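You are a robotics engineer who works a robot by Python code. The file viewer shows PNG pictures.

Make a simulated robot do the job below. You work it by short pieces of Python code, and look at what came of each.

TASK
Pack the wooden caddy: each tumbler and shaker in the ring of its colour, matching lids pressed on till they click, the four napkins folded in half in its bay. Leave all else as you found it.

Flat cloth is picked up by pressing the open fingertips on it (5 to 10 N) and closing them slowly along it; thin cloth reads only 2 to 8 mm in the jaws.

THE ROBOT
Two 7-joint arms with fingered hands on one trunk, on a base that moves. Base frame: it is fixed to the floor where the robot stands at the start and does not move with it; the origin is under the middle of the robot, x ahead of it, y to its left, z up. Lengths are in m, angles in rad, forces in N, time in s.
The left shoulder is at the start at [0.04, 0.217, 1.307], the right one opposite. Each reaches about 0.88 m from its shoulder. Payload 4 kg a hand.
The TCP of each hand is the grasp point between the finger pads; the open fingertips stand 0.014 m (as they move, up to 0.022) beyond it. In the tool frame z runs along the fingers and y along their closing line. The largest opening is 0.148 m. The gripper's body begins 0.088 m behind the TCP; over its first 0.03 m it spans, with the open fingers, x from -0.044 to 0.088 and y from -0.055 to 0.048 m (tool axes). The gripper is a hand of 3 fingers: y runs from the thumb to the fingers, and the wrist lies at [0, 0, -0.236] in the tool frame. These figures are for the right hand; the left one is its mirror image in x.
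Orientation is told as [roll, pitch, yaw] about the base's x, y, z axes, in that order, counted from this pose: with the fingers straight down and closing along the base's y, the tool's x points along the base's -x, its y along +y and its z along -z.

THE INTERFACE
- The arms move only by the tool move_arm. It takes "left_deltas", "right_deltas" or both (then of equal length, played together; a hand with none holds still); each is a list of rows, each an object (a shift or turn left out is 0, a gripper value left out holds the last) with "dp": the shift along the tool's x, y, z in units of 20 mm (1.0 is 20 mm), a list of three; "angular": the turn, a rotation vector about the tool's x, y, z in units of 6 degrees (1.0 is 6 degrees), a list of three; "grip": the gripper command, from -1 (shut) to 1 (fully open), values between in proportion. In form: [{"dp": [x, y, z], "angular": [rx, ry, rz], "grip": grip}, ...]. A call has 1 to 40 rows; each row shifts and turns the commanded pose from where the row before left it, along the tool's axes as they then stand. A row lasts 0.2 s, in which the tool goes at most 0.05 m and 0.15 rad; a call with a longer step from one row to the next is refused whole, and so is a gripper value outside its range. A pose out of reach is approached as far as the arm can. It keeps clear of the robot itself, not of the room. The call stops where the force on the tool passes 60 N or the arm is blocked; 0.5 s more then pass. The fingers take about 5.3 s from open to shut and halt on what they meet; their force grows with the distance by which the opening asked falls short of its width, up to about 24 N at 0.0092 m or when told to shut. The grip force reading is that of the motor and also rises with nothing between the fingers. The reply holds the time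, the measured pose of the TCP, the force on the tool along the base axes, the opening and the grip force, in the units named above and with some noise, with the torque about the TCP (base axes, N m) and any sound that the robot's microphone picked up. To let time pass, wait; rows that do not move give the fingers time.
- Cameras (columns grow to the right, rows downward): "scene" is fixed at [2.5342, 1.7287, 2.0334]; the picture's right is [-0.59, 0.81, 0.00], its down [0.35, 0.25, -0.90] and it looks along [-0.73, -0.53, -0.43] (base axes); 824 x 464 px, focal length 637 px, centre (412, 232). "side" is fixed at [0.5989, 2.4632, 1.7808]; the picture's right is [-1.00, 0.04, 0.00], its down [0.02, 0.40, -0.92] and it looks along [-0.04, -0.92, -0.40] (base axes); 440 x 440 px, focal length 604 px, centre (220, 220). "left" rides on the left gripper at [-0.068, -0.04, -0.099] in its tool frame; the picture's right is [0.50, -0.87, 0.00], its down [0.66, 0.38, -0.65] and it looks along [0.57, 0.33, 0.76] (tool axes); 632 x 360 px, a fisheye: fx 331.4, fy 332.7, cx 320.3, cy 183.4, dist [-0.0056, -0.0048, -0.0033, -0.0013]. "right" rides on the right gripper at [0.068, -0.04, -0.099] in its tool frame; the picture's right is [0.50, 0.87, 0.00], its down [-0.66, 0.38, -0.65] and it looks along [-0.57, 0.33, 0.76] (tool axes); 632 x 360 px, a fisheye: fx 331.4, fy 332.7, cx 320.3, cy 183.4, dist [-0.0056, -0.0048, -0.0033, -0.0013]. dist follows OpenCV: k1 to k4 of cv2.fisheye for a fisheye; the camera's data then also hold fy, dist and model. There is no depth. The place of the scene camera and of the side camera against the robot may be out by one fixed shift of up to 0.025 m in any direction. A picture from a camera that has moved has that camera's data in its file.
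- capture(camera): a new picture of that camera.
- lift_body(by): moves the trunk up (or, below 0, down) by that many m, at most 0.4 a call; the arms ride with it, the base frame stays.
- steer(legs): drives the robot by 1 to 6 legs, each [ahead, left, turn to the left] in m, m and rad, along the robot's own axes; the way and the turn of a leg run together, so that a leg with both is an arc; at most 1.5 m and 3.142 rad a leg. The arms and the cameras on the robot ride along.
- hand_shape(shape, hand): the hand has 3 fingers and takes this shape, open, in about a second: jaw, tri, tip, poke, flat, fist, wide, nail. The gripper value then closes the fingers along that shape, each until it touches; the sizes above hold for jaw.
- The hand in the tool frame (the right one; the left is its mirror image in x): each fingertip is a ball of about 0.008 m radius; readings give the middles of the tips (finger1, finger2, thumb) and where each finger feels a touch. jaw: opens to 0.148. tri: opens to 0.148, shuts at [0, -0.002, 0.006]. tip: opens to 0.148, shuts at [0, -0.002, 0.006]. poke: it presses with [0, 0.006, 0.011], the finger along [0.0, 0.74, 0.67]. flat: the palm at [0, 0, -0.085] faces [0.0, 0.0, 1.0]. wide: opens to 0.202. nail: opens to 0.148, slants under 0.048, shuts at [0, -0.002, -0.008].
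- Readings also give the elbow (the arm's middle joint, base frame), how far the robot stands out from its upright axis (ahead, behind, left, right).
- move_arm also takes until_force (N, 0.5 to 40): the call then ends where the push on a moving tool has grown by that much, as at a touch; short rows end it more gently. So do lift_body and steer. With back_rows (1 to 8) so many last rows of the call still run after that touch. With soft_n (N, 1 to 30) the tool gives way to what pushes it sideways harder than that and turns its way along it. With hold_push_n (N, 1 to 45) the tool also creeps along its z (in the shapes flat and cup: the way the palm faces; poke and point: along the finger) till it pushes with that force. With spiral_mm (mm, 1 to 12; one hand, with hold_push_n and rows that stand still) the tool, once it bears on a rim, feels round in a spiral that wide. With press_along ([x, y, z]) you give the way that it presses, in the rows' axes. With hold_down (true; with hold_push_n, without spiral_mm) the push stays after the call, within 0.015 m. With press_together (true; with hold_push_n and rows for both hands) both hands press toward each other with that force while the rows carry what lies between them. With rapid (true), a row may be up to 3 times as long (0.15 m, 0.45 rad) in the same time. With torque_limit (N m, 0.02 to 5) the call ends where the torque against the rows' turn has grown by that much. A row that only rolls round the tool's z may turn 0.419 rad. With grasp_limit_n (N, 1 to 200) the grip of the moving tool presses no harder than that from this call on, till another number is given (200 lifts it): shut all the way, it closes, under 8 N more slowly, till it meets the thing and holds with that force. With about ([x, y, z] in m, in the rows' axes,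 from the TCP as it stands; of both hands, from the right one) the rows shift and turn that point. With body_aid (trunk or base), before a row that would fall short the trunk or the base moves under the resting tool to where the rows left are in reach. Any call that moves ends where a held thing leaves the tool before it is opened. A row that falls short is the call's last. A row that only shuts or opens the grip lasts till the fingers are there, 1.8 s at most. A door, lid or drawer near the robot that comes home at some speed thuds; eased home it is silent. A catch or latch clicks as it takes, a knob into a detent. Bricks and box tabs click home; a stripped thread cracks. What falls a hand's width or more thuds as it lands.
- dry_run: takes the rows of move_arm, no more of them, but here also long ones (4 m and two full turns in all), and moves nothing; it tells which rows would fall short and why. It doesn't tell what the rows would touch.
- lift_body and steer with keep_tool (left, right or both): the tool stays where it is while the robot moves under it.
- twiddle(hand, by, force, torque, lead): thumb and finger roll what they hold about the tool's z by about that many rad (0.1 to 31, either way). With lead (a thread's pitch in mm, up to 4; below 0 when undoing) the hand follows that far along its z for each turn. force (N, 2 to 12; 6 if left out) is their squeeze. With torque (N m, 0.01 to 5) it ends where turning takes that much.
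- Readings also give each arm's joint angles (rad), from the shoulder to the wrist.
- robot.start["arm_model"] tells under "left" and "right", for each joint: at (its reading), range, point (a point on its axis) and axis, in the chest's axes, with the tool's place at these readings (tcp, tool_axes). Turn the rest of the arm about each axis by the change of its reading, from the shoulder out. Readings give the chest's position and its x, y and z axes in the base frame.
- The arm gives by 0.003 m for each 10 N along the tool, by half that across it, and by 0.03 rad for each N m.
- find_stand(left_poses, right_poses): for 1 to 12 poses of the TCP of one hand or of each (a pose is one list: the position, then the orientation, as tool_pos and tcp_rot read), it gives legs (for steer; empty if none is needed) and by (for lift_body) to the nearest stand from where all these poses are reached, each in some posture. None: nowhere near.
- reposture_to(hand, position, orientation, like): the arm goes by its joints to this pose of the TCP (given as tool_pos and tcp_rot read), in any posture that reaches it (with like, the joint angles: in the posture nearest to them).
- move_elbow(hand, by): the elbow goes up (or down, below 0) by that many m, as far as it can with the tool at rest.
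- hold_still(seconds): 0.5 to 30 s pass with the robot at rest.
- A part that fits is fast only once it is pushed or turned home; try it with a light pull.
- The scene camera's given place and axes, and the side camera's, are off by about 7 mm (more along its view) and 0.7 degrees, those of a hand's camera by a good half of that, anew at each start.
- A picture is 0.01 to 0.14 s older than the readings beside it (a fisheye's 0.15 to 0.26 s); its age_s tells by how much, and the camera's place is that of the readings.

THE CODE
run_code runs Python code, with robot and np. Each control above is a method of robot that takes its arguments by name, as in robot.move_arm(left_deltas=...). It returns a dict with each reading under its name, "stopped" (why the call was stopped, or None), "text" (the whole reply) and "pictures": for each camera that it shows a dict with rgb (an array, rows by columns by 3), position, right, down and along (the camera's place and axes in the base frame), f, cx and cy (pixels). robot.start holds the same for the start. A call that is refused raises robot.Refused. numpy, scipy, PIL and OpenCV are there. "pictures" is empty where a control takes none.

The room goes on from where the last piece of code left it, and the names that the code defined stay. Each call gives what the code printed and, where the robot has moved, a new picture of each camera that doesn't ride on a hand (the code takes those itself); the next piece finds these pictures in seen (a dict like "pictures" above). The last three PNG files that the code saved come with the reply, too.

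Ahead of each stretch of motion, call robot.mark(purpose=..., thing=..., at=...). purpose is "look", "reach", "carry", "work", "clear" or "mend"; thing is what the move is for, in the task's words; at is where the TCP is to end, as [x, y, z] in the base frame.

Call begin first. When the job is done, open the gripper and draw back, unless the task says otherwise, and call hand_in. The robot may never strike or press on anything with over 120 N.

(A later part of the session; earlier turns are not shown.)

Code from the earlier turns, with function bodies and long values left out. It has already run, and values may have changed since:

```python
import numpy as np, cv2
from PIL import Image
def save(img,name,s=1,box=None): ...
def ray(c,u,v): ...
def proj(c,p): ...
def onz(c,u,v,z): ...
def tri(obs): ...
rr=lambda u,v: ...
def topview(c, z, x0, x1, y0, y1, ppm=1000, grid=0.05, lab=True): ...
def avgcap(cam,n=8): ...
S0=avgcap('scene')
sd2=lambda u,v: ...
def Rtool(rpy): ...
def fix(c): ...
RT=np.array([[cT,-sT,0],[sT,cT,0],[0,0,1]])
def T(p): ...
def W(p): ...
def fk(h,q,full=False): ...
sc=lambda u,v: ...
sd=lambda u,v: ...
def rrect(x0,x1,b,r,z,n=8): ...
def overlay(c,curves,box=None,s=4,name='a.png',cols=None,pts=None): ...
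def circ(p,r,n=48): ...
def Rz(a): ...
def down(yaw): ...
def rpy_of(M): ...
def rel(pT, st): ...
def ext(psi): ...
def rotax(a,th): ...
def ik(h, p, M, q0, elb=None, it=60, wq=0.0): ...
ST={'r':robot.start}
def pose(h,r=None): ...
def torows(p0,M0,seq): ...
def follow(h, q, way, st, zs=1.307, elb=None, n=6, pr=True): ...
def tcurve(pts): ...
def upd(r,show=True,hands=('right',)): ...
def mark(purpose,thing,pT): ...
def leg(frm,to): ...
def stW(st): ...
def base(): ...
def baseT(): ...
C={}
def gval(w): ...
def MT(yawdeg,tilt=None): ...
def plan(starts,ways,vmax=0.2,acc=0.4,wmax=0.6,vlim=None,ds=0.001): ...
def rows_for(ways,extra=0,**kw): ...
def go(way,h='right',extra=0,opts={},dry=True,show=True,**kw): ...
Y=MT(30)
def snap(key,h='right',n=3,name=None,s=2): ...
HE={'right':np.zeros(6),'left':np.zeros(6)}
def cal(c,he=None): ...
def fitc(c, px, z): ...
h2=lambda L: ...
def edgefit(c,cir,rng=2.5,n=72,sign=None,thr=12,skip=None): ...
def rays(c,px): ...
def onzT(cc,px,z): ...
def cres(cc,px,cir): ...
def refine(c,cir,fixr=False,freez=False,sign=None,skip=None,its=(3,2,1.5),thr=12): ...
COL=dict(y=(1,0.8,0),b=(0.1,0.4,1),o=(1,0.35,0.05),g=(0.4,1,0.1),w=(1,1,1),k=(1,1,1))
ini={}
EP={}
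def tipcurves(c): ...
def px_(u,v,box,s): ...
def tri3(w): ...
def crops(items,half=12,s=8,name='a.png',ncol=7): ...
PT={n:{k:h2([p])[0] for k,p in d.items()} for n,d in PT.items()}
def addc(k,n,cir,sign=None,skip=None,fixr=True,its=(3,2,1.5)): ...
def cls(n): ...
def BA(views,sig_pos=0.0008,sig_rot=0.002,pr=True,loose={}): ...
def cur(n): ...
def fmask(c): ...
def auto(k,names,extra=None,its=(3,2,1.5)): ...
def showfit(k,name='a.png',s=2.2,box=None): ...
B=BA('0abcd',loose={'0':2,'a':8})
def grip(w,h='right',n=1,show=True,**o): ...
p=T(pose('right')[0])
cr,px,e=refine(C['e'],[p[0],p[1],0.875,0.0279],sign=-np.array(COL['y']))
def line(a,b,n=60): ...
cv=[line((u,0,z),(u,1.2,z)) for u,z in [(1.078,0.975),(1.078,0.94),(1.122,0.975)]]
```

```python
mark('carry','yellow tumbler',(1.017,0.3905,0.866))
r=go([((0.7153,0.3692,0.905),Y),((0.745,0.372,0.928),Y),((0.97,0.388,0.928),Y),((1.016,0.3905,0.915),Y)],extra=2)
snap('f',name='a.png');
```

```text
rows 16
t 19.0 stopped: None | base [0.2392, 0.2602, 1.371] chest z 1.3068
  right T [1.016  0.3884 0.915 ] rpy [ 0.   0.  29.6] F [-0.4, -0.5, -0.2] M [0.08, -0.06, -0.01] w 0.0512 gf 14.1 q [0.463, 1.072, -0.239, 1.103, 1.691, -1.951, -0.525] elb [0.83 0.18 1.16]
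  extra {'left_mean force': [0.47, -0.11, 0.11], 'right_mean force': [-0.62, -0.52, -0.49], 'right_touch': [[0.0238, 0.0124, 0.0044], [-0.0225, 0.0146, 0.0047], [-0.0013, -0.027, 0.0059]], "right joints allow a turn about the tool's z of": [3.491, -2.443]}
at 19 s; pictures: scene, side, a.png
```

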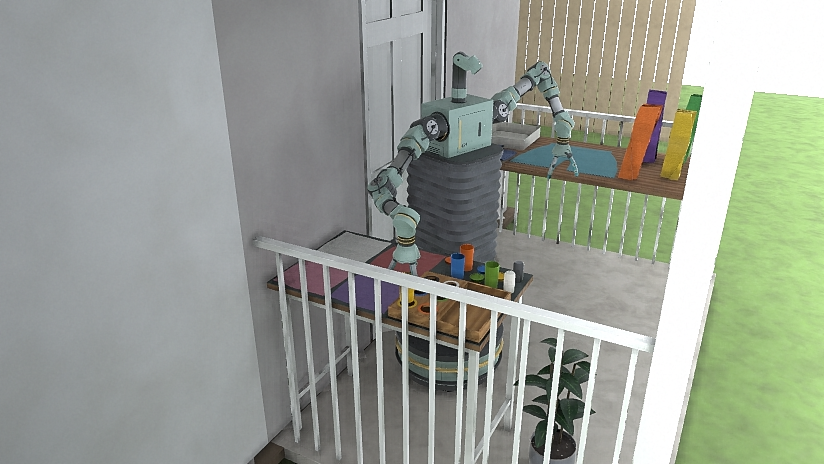

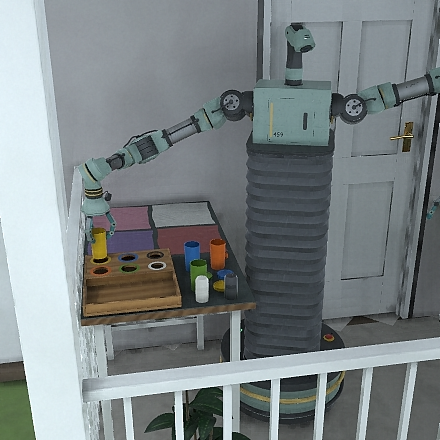

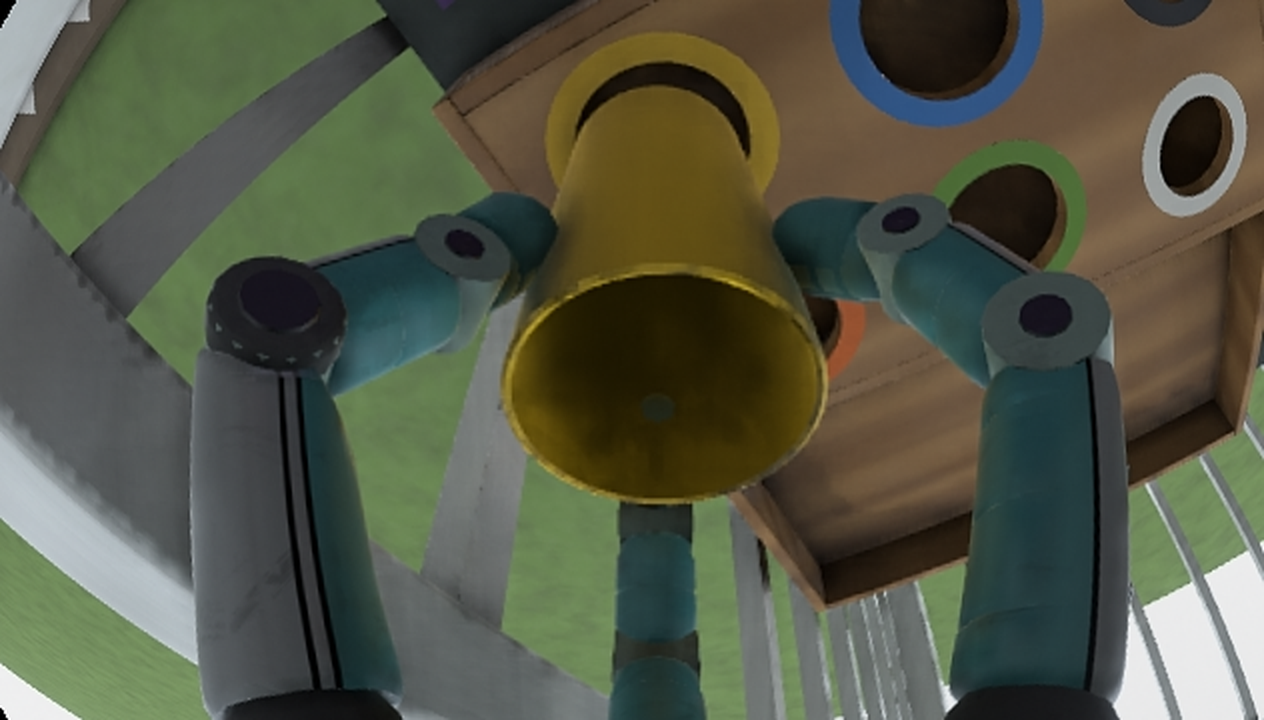

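```python
def tumbler_px(p): return (p[1]>38+abs(p[0]-329)*0.55 and abs(p[0]-330)<40+(p[1]-70)*0.42 and p[1]<255) 
auto('f',['ry','hy','rb','hb','rg','hg','rw','hw','rk','ro','ho'],extra=lambda n,p:tumbler_px(p) or (n[1]=='y' and p[1]>80),its=(4,2,1.5))
showfit('f')
PT['cfr']['f']=h2([(432,106)])[0];PT['cfl']['f']=h2([(819,613)])[0];PT['cnl']['f']=h2([(1241,431)])[0];PT['purf']['f']=h2([(443,10)])[0]
crops([(C['f'],d['f'],n) for n,d in PT.items() if 'f' in d],name='b.png')
B=BA('0abcdf',loose={'0':2,'a':8}); HE['right']=B['he'].copy()
def plane_line(obs):
    # line along v: solve (u,z)
    A=[];b=[]
    for c,(u,v) in obs:
        o,d=ray(cal(c),u,v);o=T(o);d=T(d); n=np.array([d[2],-d[0]]);n/=np.linalg.norm(n);A.append(n);b.append(n@o[[0,2]])
    return np.linalg.lstsq(np.array(A),np.array(b),rcond=None)[0]
print('rail bottom',plane_line([(C['f'],(50,141)),(C['f'],(200,282)),(C['b'],(40,319)),(C['b'],(5,290))]))
print('rail top',plane_line([(C['f'],(2,207)),(C['f'],(90,290)),(C['b'],(30,344)),(C['b'],(2,320))]))
```

```text
f ry [1.0149 0.3907 0.8183 0.0369] 39 0.31
f hy [1.0149 0.3906 0.8183 0.0274] 35 0.28
f rb [0.9166 0.3908 0.8183 0.0369] 39 0.22
f hb [0.9208 0.3903 0.8183 0.0274] 9 0.47
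f rg [0.9169 0.4757 0.8183 0.0369] 21 0.26
f hg [0.9165 0.4758 0.8183 0.0274] 36 0.32
f rw [0.8184 0.4762 0.8183 0.032 ] 72 0.22
f hw [0.8184 0.476  0.8183 0.0224] 72 0.22
f rk [0.8182 0.3908 0.8183 0.032 ] 17 0.19
f ro [1.0152 0.4755 0.8183 0.0369] 9 0.27
f ho [1.0154 0.4764 0.8183 0.0274] 13 0.35
cost 107.42759519528285 1298
he [-0.0045  0.0025  0.0001  0.0004 -0.0026 -0.0103] +- [0.5 0.5 0.8 1.8 2.1 2.3]
v0 [-0.0003  0.0002  0.0001  0.0002  0.0001  0.001 ] +- [1.5 1.5 1.4 3.2 3.5 3.3]
va [ 0.0016 -0.0079  0.0002  0.001  -0.0012 -0.0152] +- [1.5 1.1 0.8 2.1 1.8 1.7]
vb [-0.0004 -0.     -0.0002 -0.0007  0.0008  0.0001] +- [0.5 0.6 0.6 1.5 1.4 1.2]
vc [ 0.0004  0.0009 -0.0003 -0.0002 -0.0012 -0.0009] +- [0.5 0.6 0.6 1.5 1.5 1.3]
vd [-0.0002 -0.0007  0.0009  0.0014 -0.0002  0.0005] +- [0.5 0.6 0.6 1.6 1.3 1.2]
vf [ 0.0002  0.     -0.0002 -0.0003  0.      0.0004] +- [0.8 0.7 0.7 1.7 1.7 1.5]
ty [0.7156 0.3695] +- [0.7 0.8]
zt [0.8766] +- [1.2]
rtL [0.028] +- [0.2]
tb [0.6925 0.4434] +- [0.7 1.1]
tg [0.6924 0.5883] +- [1.  1.8]
rw [0.8206 0.4739] +- [0.8 1. ]
zr [0.8208] +- [1.2]
rrS [0.0315] +- [0.1]
rg [0.9176 0.4737] +- [0.9 1. ]
rrL [0.0364] +- [0.2]
rhS [0.0222] +- [0.1]
rhL [0.0271] +- [0.1]
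to [0.6011 0.4424] +- [1.  1.2]
lo [0.577  0.3653] +- [1. 1.]
zl [0.7892] +- [1.6]
rlL [0.0287] +- [0.2]
lb [0.5878 0.5162] +- [1.1 1.5]
ly [0.6138 0.5928] +- [1.1 1.9]
rb [0.9176 0.3897] +- [0.8 0.9]
ry [1.0146 0.3898] +- [1.1 1. ]
rk [0.8205 0.3897] +- [0.7 0.8]
ro [1.0149 0.474 ] +- [1.2 1.3]
Pred [0.7912 0.3174] +- [0.8 0.8]
ztab [0.7794] +- [1.5]
Ppur [0.8087 0.3239] +- [0.9 0.8]
Ppurf [1.0614 0.3171] +- [1.4 1.1]
Pcnr [0.7648 0.3416] +- [0.8 0.8]
zc [0.8193] +- [1.4]
Pcfr [1.0693 0.3409] +- [1.4 1.1]
Pcnl [0.7654 0.6972] +- [1.2 2.2]
Pcfl [1.0692 0.6981] +- [2.1 2.7]
rail bottom [1.072  0.9507]
rail top [1.0524 0.9861]
at 19 s; pictures: a.png, b.png
```

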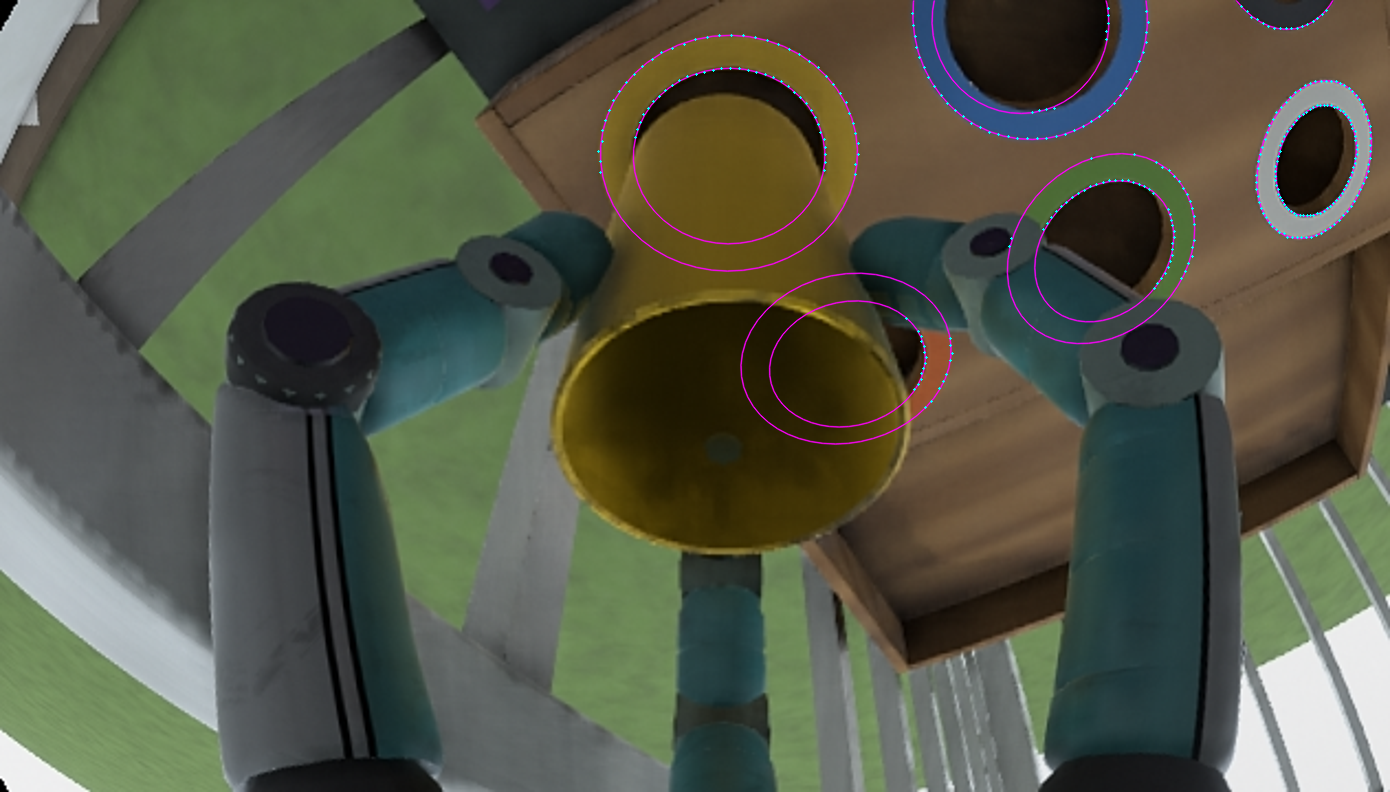

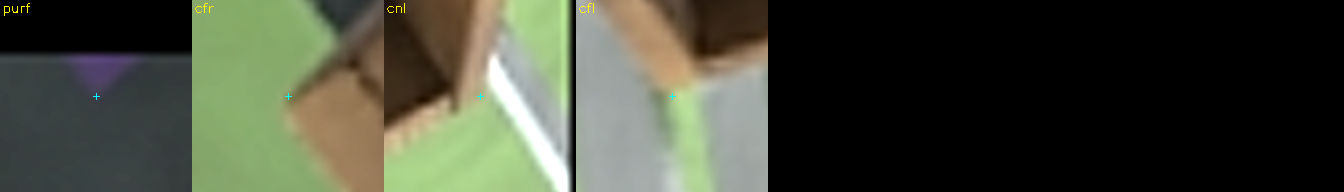

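```python
EP.pop(('f','hb'))
for c,pts in [('f',[(50,141),(200,282),(2,207),(90,290),(2,260),(95,332)]),('b',[(40,319),(5,290),(2,320),(30,341),(2,326),(30,348)])]:
    for u,v in pts:
        o,d=ray(cal(C[c]),u,v);o=T(o);d=T(d); print(c,(u,v),'z at u=1.072: %.4f'%(o[2]+d[2]/d[0]*(1.072-o[0])),'u at z=.982: %.4f'%(o[0]+d[0]/d[2]*(0.982-o[2])))
cv=[line((u,0,z),(u,1.2,z),200) for u,z in [(1.072,0.982),(1.072,0.9507),(1.115,0.982)]]
overlay(cal(C['b']),cv,(0,260,160,360),6,'b.png',cols=[(255,0,255),(255,0,0),(0,0,255)])
overlay(cal(C['f']),cv,(0,60,400,360),3,'a.png',cols=[(255,0,255),(255,0,0),(0,0,255)]);
D2=avgcap('side');save(D2['rgb'],'c.png',10,(65,150,135,275))
```

```text
f (50, 141) z at u=1.072: 0.9497 u at z=.982: 1.0267
f (200, 282) z at u=1.072: 0.9518 u at z=.982: 1.0282
f (2, 207) z at u=1.072: 0.9775 u at z=.982: 1.0609
f (90, 290) z at u=1.072: 0.9792 u at z=.982: 1.0647
f (2, 260) z at u=1.072: 0.9889 u at z=.982: 1.0964
f (95, 332) z at u=1.072: 0.9895 u at z=.982: 1.0991
b (40, 319) z at u=1.072: 0.9518 u at z=.982: 0.9285
b (5, 290) z at u=1.072: 0.9496 u at z=.982: 0.9221
b (2, 320) z at u=1.072: 0.9815 u at z=.982: 1.0685
b (30, 341) z at u=1.072: 0.9822 u at z=.982: 1.0736
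b (2, 326) z at u=1.072: 0.9875 u at z=.982: 1.1176
b (30, 348) z at u=1.072: 0.9896 u at z=.982: 1.1378
at 19 s; pictures: b.png, a.png, c.png
```

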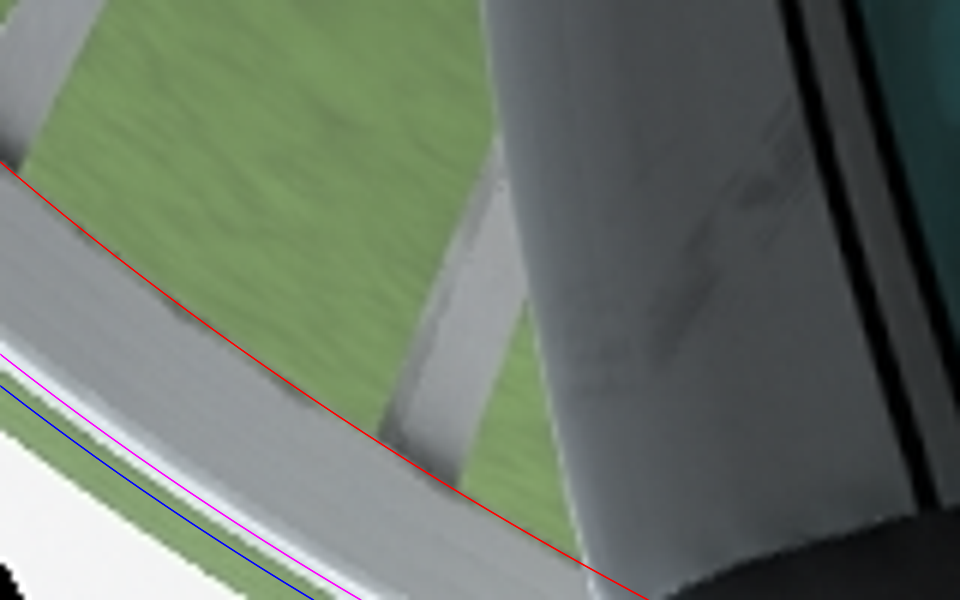

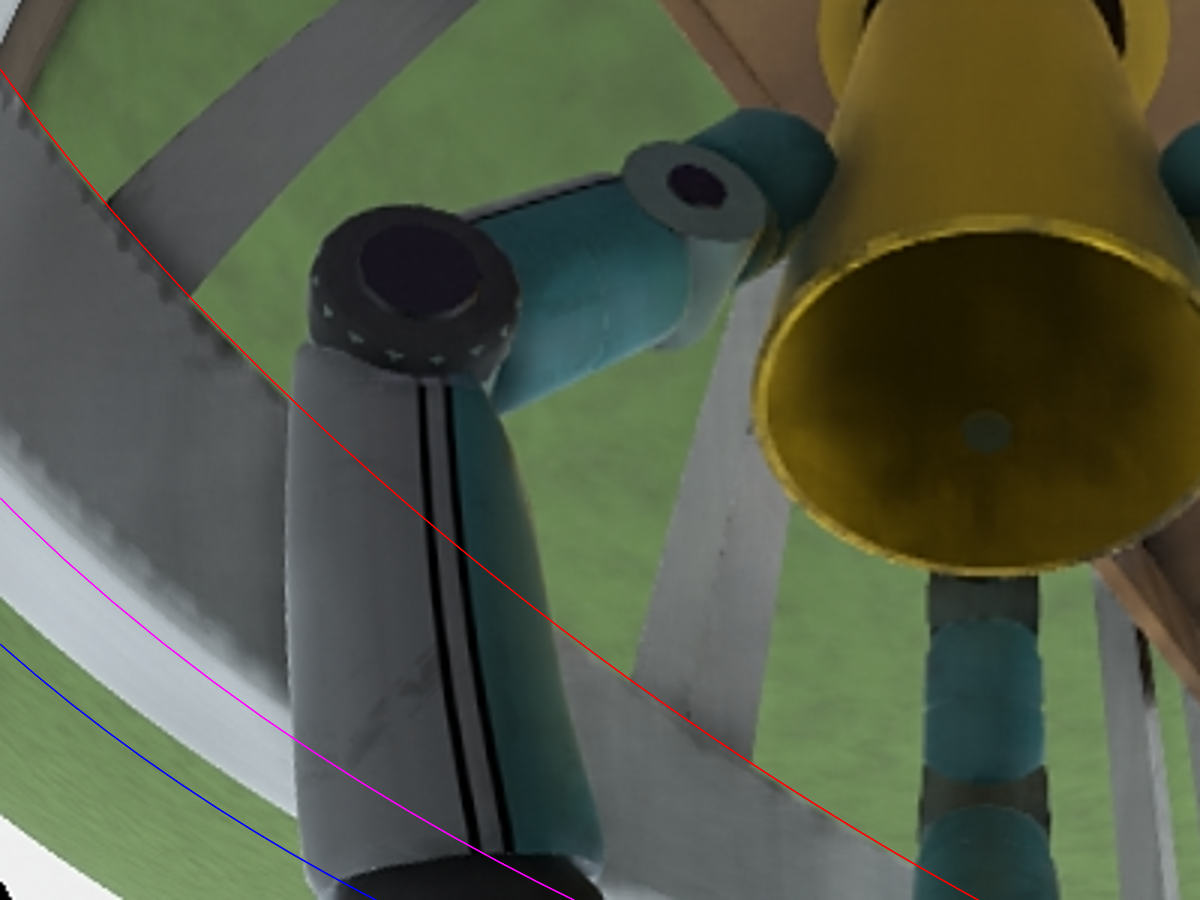

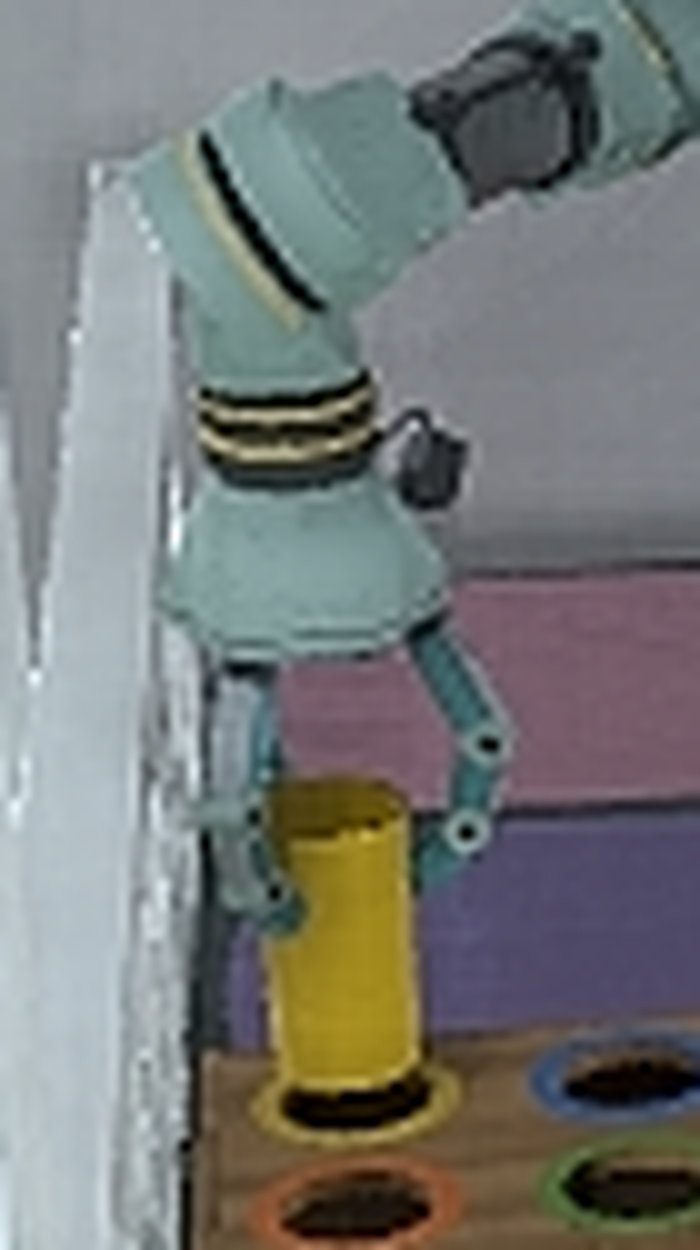

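```python
mark('carry','yellow tumbler',(1.0146,0.3898,0.866))
r=go([((1.0143,0.3900,0.905),Y),((1.0143,0.3900,0.858),Y)],vmax=0.03,opts=dict(until_force=4))
snap('g',name='a.png');
```

```text
rows 10
t 21.8 stopped: stopped in row 10 (right hand): the force on the tool changed by as much as was asked; the commanded pose now lies on the row's line, as far along as the tool got | base [0.2392, 0.2602, 1.371] chest z 1.3068
  right T [1.0144 0.3908 0.8701] rpy [-0.1  0.1 30.1] F [-0.4, -1.1, 1.4] M [0.17, -0.03, 0.02] w 0.0512 gf 13.9 q [0.457, 1.002, -0.248, 1.004, 1.581, -1.836, -0.639] elb [0.82 0.19 1.14]
  extra {'right_touch': [[0.0232, 0.0115, 0.0048], [-0.0228, 0.0142, 0.0047], [-0.001, -0.0275, 0.0049]], "right joints allow a turn about the tool's z of": [3.665, -2.269], 'stopped in row 10 (right hand)': "the force on the tool changed by as much as was asked; the commanded pose now lies on the row's line, as far along as the tool got"}
at 22 s; pictures: scene, side, a.png
```

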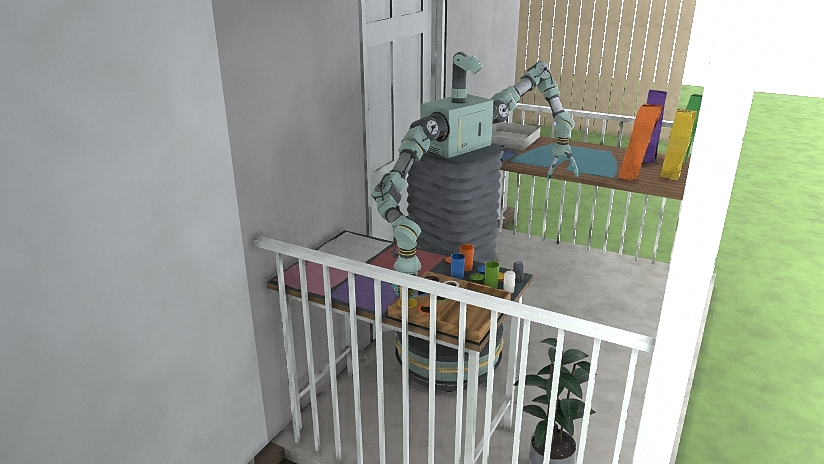

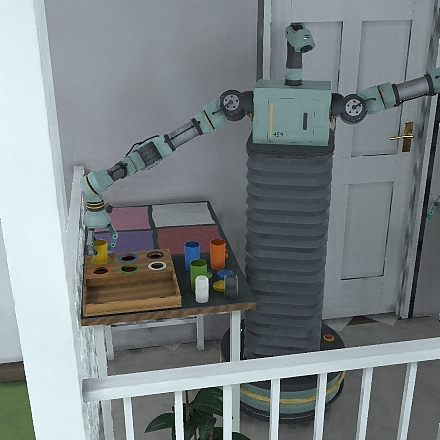

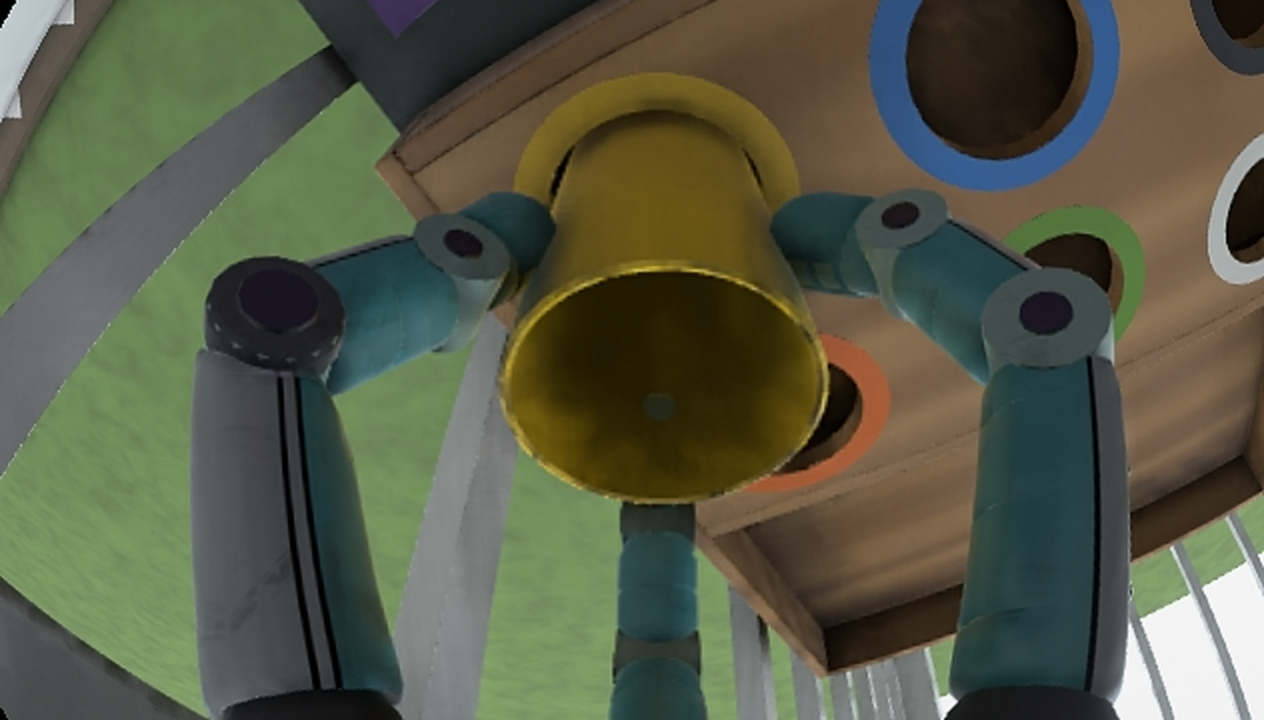

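```python
mark('clear','yellow tumbler',(1.0143,0.3905,0.915))
grip(0.070,show=False)
pb=B['tb']
mark('reach','blue tumbler',(*pb,0.860))
p=T(pose('right')[0])
r=go([((p[0],p[1],0.903),Y,0.070),((0.985,0.395,0.922),Y,0.074),((0.73,0.438,0.918),MT(0)),((*pb,0.895),MT(0)),((*pb,0.860),MT(0))],extra=1,vlim=[0.1,None,None,None,0.08])
snap('h',name='a.png');
```

```text
rows 18
t 27.7 stopped: stopped in row 18 (right hand): the force on the tool passed its limit at 64 N (the readings are from after the stop); the commanded pose is now the measured one | base [0.2392, 0.2602, 1.371] chest z 1.3074
  right T [0.6933 0.4454 0.8901] rpy [-3.2 -0.3 -0.1] F [-0.6, -0.4, 5.7] M [-0.25, -0.07, -0.03] w 0.0744 gf 0.0 q [0.433, 0.949, -0.717, 2.091, 1.768, -2.159, 1.246] elb [0.8  0.2  1.11]
  extra {'right_touch': [None, None, [0.0005, -0.0514, 0.015]], "right joints allow a turn about the tool's z of": [1.745, -4.363], 'stops so far': '1, the hardest at 64 N', 'stopped in row 18 (right hand)': 'the force on the tool passed its limit at 64 N (the readings are from after the stop); the commanded pose is now the measured one'}
at 28 s; hardest force stop 64 N; pictures: scene, side, a.png
```

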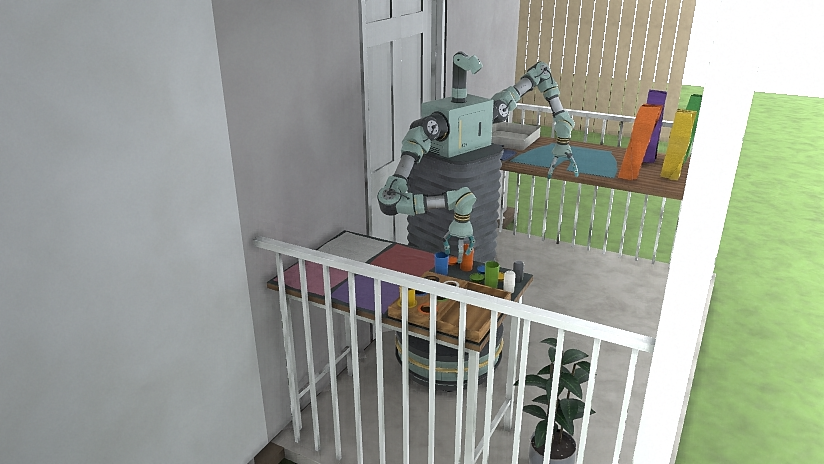

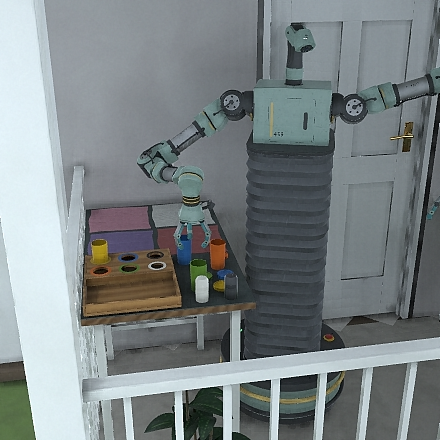

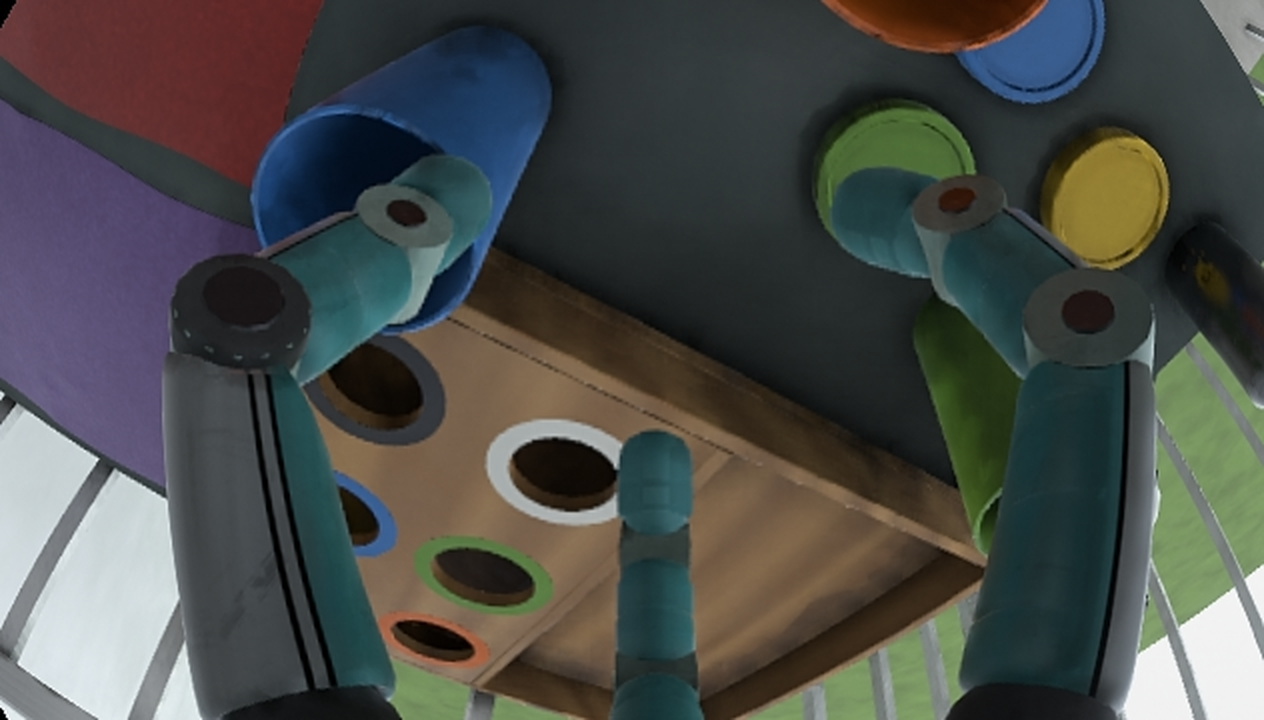

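```python
print(ST['r']['text'])
c=C['h']
print('blue now',fitc(c,h2([(251,195),(335,105),(420,125),(400,333),(465,300)]),0.8766))
cv=[W(circ(cur(n)[:3],cur(n)[3])) for n in ['tb','to','tg','rk','rw','rb','rg','ro','lb','ly','ty']]
overlay(cal(c),cv,None,2.2,'a.png')
D3=avgcap('side');S3=avgcap('scene')
Image.fromarray(np.hstack([np.array(Image.fromarray(x['rgb']).crop((150,190,260,320)).resize((660,780),Image.LANCZOS)) for x in (D2,D3)])).save('b.png')
Image.fromarray(np.hstack([np.array(Image.fromarray(x['rgb']).crop((410,210,530,310)).resize((720,600),Image.LANCZOS)) for x in (S0,S3)])).save('c.png')
st={'right':(W([1.0144,0.3908,0.8701]),RT@MT(30.1))}
pl=plan(st,{'right':[((1.0144,0.3908,0.903),Y,0.070),((0.985,0.395,0.922),Y,0.074),((0.73,0.438,0.918),MT(0)),((*pb,0.895),MT(0)),((*pb,0.860),MT(0))]},vlim=[0.1,None,None,None,0.08])
for p,M,g in pl['right']: print(T(p),np.round(np.degrees(rpy_of(RT.T@M)),1),g)
```

```text
time: 27.7
left_tool_pos: [-0.3026, 0.5372, 0.9631]
left_tcp_rot: [0.0, 0.004, 1.37]
left_ft_force: [0.2, 0.1, 0.2]
left_moment: [0.0, 0.02, 0.0]
left_width: 0.148
left_finger_force: 0.2
left_shape: jaw
left_fingertips: [[-0.0714, 0.0412, 0.0059], [0.0708, 0.0411, 0.006], [-0.0004, -0.0814, 0.0062]]
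left_joint angles: [0.346, 1.998, -1.297, 1.997, -1.656, 0.693, -1.728]
left_elbow: [-0.308, 0.376, 1.427]
right_tool_pos: [0.6227, 0.5397, 0.8901]
right_tcp_rot: [-0.056, -0.005, 0.141]
right_ft_force: [-0.6, -0.4, 5.7]
right_moment: [-0.25, -0.07, -0.03]
right_width: 0.0744
right_finger_force: 0.0
right_shape: jaw
right_fingertips: [[0.0393, 0.022, 0.006], [-0.0387, 0.021, 0.0059], [0.0003, -0.0466, 0.0061]]
right_touch: [-, -, [0.0005, -0.0514, 0.015]]
right_joint angles: [0.433, 0.949, -0.717, 2.091, 1.768, -2.159, 1.246]
right_elbow: [0.764, 0.313, 1.109]
right joints allow a turn about the tool's z of: [1.745, -4.363]
trunk travel left (down, up): [-0.477, 0.028]
robot x, y, heading: [0.2392, 0.2602, 1.371]
stands out: [0.42, 0.28, 0.64, 0.58]
chest position: [0.2403, 0.2606, 1.3074]
chest axes: [[0.1993, 0.9799, -0.0009], [-0.9799, 0.1993, -0.0007], [-0.0005, 0.001, 1.0]]
stops so far: 1, the hardest at 64 N
stopped in row 18 (right hand): the force on the tool passed its limit at 64 N (the readings are from after the stop); the commanded pose is now the measured one
blue now [0.7129 0.3825 0.8766 0.028 ]
[1.0144 0.3908 0.8791] [ 0.   0.  30.1] -0.054054054054053946
[1.0144 0.3908 0.8972] [ 0.  0. 30.] -0.054054054054053946
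[1.0126 0.391  0.9077] [ 0.  0. 30.] 0.0
[0.994  0.3937 0.9202] [ 0.  0. 30.] 0.0
[0.9737 0.3967 0.922 ] [ 0.   0.  28.5] 0.0
[0.9423 0.4017 0.9219] [ 0.   0.  24.7] 0.0
[0.9051 0.408  0.9217] [ 0.   0.  20.3] 0.0
[0.8679 0.4146 0.9214] [ 0.   0.  16.1] 0.0
[0.8307 0.4213 0.9208] [ 0.  0. 12.] 0.0
[0.7935 0.4278 0.9201] [0.  0.  7.7] 0.0
[0.7567 0.4339 0.919 ] [0.  0.  3.3] 0.0
[0.7291 0.4381 0.9179] [0. 0. 0.] 0.0
[0.7032 0.4418 0.9082] [0. 0. 0.] 0.0
[0.6926 0.4434 0.8958] [0. 0. 0.] 0.0
[0.6925 0.4434 0.884 ] [0. 0. 0.] 0.0
[0.6925 0.4434 0.869 ] [0. 0. 0.] 0.0
[0.6925 0.4434 0.86  ] [0. 0. 0.] 0.0
at 28 s; pictures: a.png, b.png, c.png
```

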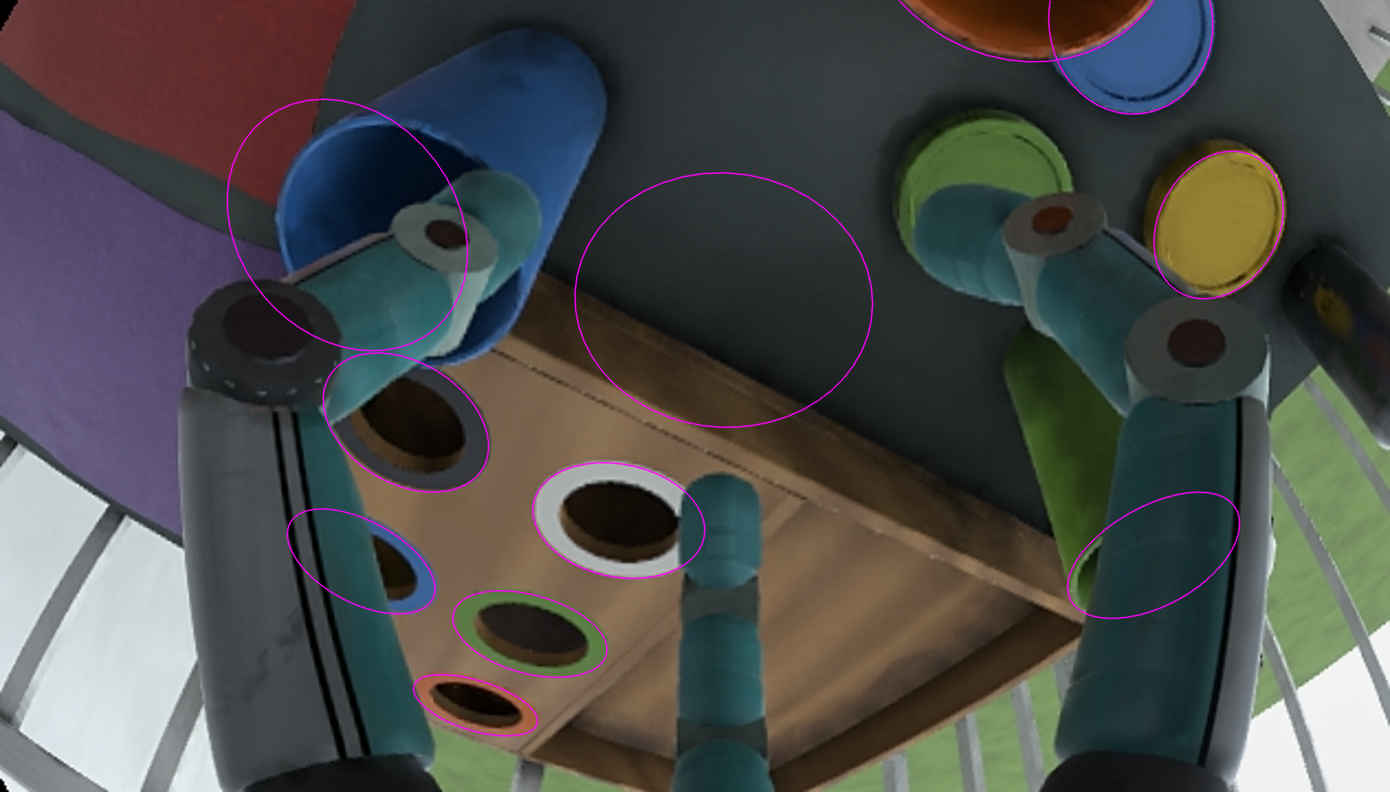

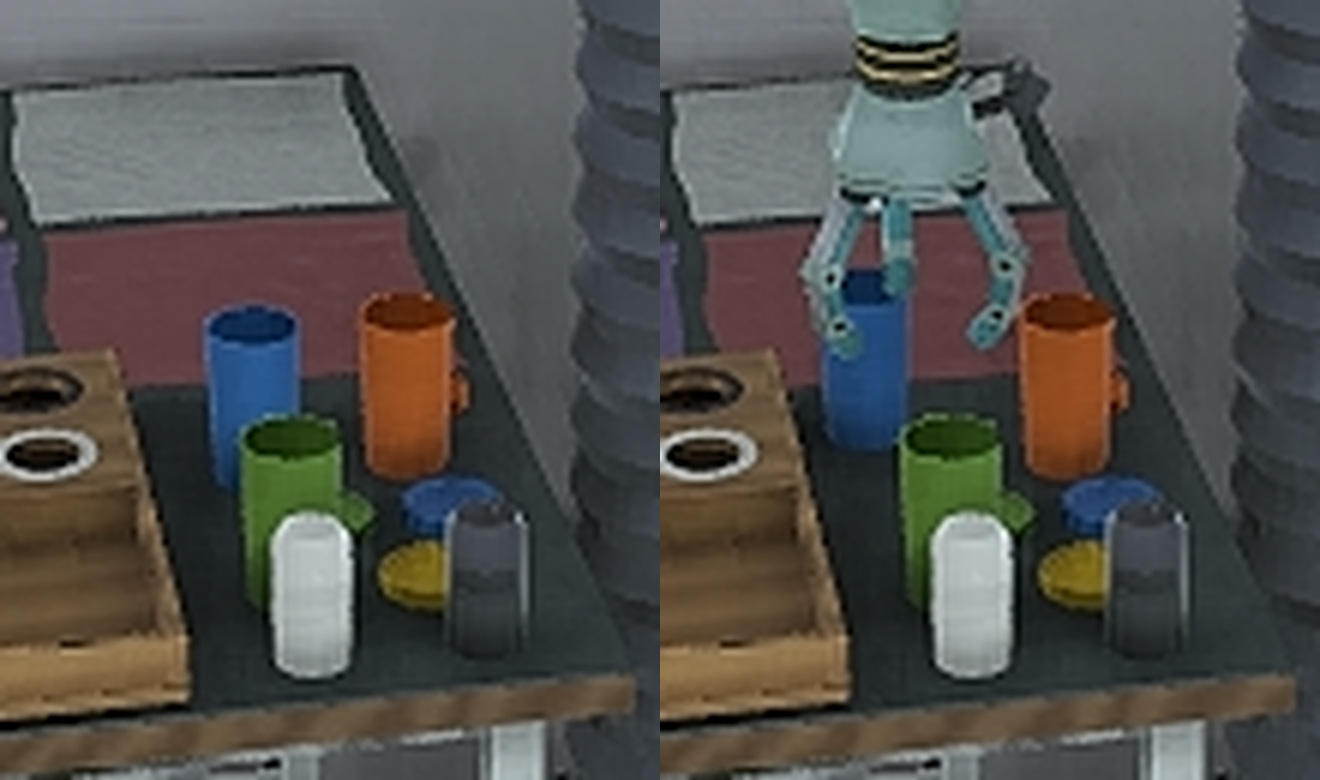

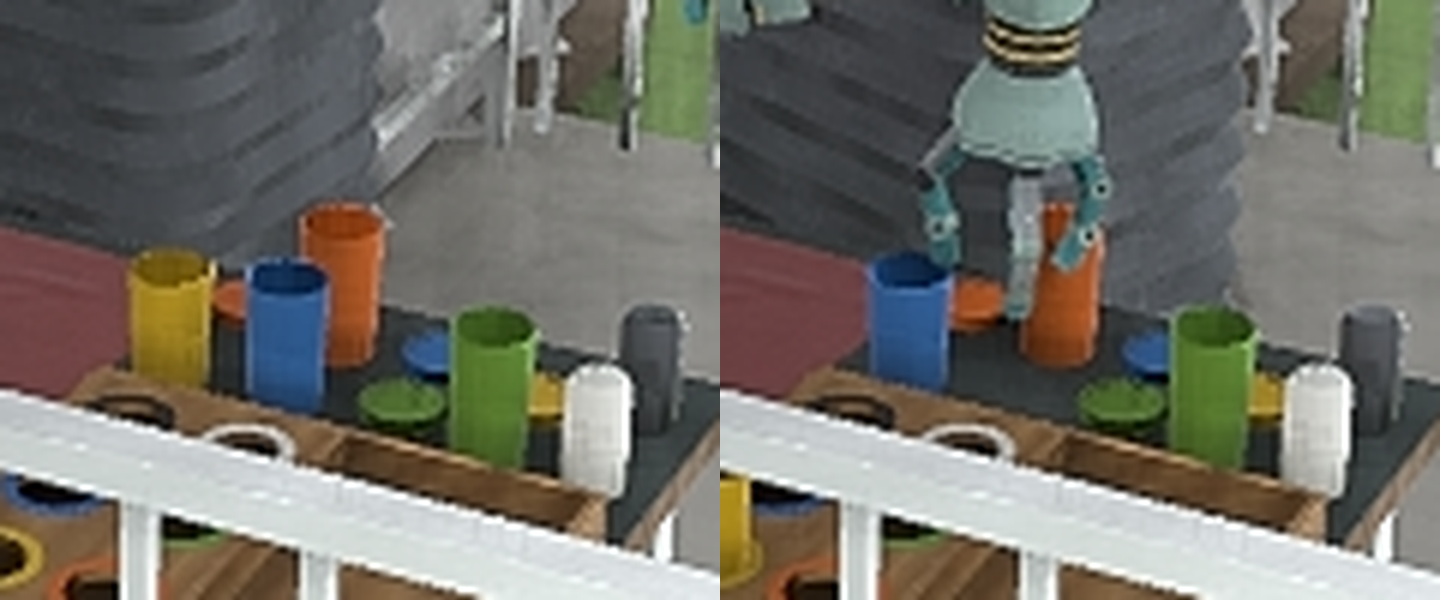

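```python
cr,px,e=refine(C['h'],[0.7129,0.3825,0.8766,0.028],fixr=True,sign=-np.array(COL['b']),skip=lambda p:fmask(C['h'])[int(p[1]),int(p[0])]>0); print(cr,len(px),e)
p=T(pose('right')[0])
mark('mend','blue tumbler',(cr[0],cr[1],0.91))
r=go([((p[0],p[1],0.908),MT(0)),((cr[0],cr[1],0.912),MT(20))],extra=2,vmax=0.1)
snap('i',name='a.png')
def locate(k,n,guess=None,its=(4,2,1.5),extra=None):
    c=C[k]; m=fmask(c); g=cur(n).copy()
    if guess is not None: g[:len(guess)]=guess
    sg=-np.array(COL[n[1]]) if n[0] in 'tlp' else None
    cr,px,e=refine(c,g,fixr=True,sign=sg,skip=lambda p:m[int(round(p[1])),int(round(p[0]))]>0 or (extra is not None and extra(p)),its=its)
    print(n,cr,'n',len(px),'rms %.2f'%e,'tool',T(c['tool'][0])); return cr,px
cr,px=locate('i','tb',cr[:2])
overlay(cal(C['i']),[W(circ(cr[:3],cr[3]))],None,2,'a.png');
```

```text
[0.7131 0.3825 0.8766 0.028 ] 24 0.4744973791039427
rows 9
t 29.6 stopped: None | base [0.2391, 0.2602, 1.371] chest z 1.3075
  right T [0.713  0.3818 0.9117] rpy [ 1.1 -0.3 20.2] F [0.0, -0.6, 0.4] M [0.09, 0.0, 0.01] w 0.074 gf 0.1 q [0.124, 1.171, -0.476, 2.283, 1.662, -1.909, 0.747] elb [0.82 0.12 1.16]
  extra {'left_mean force': [0.16, -0.09, 0.23], 'right_mean force': [-0.31, -0.63, 0.4], "right joints allow a turn about the tool's z of": [2.269, -3.84], 'stops so far': '1, the hardest at 64 N'}
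tb [0.7141 0.3813 0.8766 0.028 ] n 48 rms 0.39 tool [0.713  0.3818 0.9117]
at 30 s; pictures: scene, side, a.png
```

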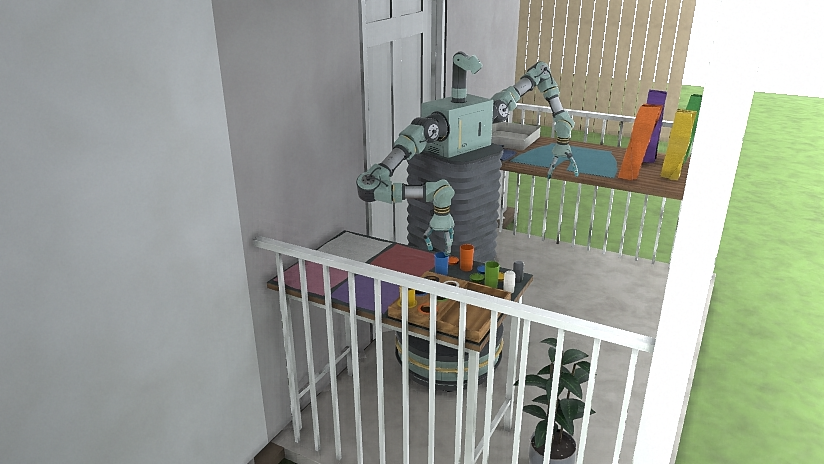

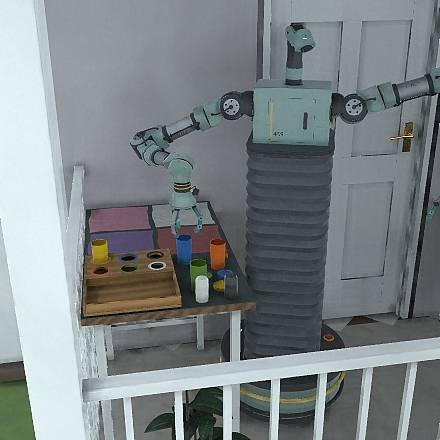

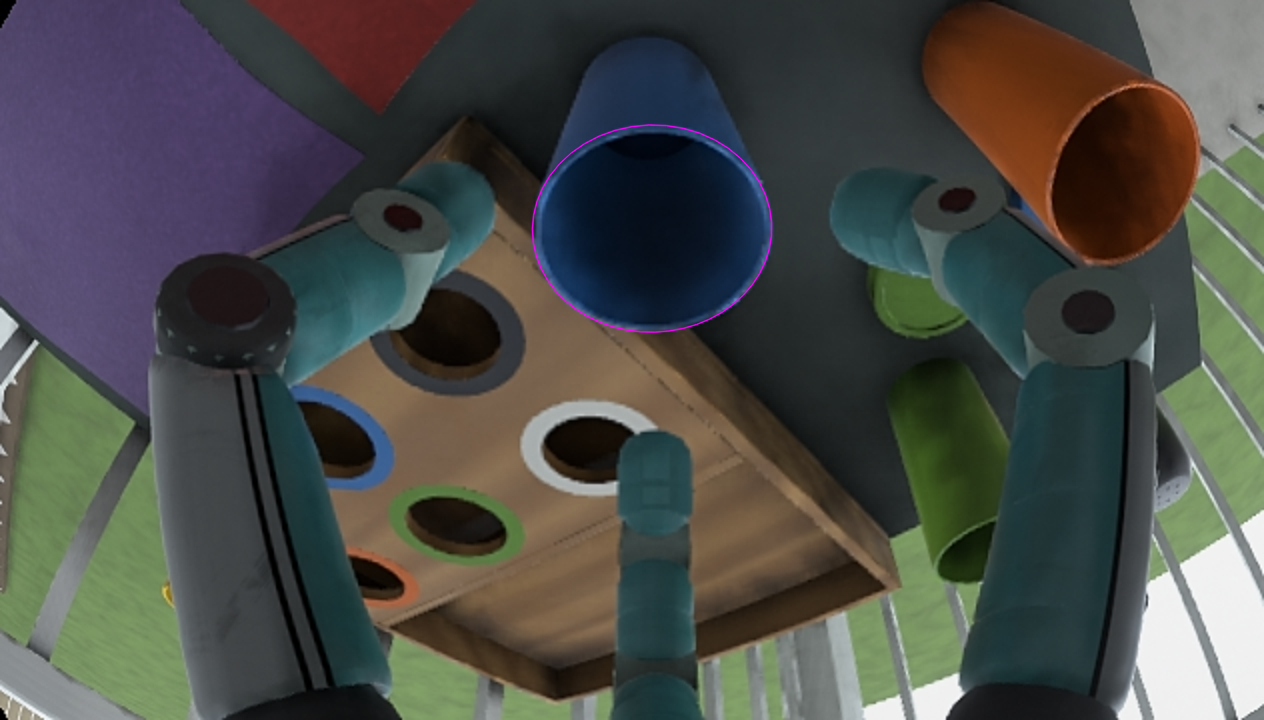

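```python
def down_to(pT,M,z,f=4,h='right',zm=None,**kw):
    p=T(pose(h)[0]); zm=zm or p[2]-0.35*(p[2]-z)
    return go([((pT[0],pT[1],zm),M),((pT[0],pT[1],z),M)],h=h,vmax=0.03,opts=dict(until_force=f),**kw)
mark('reach','blue tumbler',(cr[0],cr[1],0.86))
r=down_to(cr,MT(20),0.860)
assert not r['stopped']
r=grip(0.040,n=2,grasp_limit_n=14)
assert 0.047<r['right_width']<0.055
p=T(pose('right')[0]); q=B['rb']
mark('carry','blue tumbler',(*q,0.87))
r=go([((p[0],p[1],0.905),MT(20)),((0.745,0.384,0.926),MT(22)),((0.88,0.389,0.926),Y),((*q,0.914),Y)],extra=2)
snap('j',name='a.png')
locate('j','rb',extra=lambda p:tumbler_px(p) or p[1]>80);locate('j','hb',extra=lambda p:tumbler_px(p) or p[1]>80);
```

```text
rows 9
t 32.2 stopped: None | base [0.2392, 0.2602, 1.371] chest z 1.3078
  right T [0.7152 0.381  0.8596] rpy [-0.1 -0.3 20.2] F [0.1, -0.5, 0.4] M [0.08, 0.01, 0.01] w 0.074 gf 0.0 q [0.051, 1.068, -0.483, 2.168, 1.518, -1.873, 0.646] elb [0.8  0.11 1.12]
  extra {"right joints allow a turn about the tool's z of": [2.269, -3.665], 'stops so far': '1, the hardest at 64 N'}
t 33.5 stopped: None | base [0.2392, 0.2602, 1.371] chest z 1.3078
  right T [0.7151 0.3811 0.8596] rpy [-0.1 -0.3 20.2] F [0.1, -0.4, 0.5] M [0.06, 0.01, 0.01] w 0.0508 gf 14.4 q [0.051, 1.068, -0.483, 2.168, 1.517, -1.873, 0.646] elb [0.8  0.12 1.12]
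  extra {'left_mean force': [0.23, -0.07, 0.18], 'right_mean force': [0.11, -0.44, 0.48], 'right_touch': [[0.0227, 0.0129, 0.0052], [-0.0229, 0.0141, 0.0055], [-0.0014, -0.0259, 0.0046]], "right joints allow a turn about the tool's z of": [2.269, -3.665], 'stops so far': '1, the hardest at 64 N'}
rows 13
t 36.3 stopped: None | base [0.2392, 0.2602, 1.371] chest z 1.3074
  right T [0.9171 0.3888 0.9129] rpy [-0.1  0.3 29.9] F [-0.3, -0.3, -0.6] M [0.05, -0.06, 0.0] w 0.0508 gf 14.1 q [0.194, 1.201, -0.278, 1.593, 1.787, -1.836, -0.166] elb [0.83 0.12 1.18]
  extra {'left_mean force': [0.44, -0.1, 0.13], 'right_mean force': [-0.11, -0.45, -0.9], 'right_touch': [[0.0229, 0.0124, 0.0048], [-0.0229, 0.0144, 0.0046], [-0.0011, -0.0263, 0.0049]], "right joints allow a turn about the tool's z of": [3.142, -2.967], 'stops so far': '1, the hardest at 64 N'}
rb [0.9174 0.391  0.8208 0.0364] n 37 rms 0.21 tool [0.9171 0.3888 0.9129]
hb [0.9173 0.3909 0.8208 0.0271] n 34 rms 0.34 tool [0.9171 0.3888 0.9129]
at 36 s; pictures: scene, side, a.png
```

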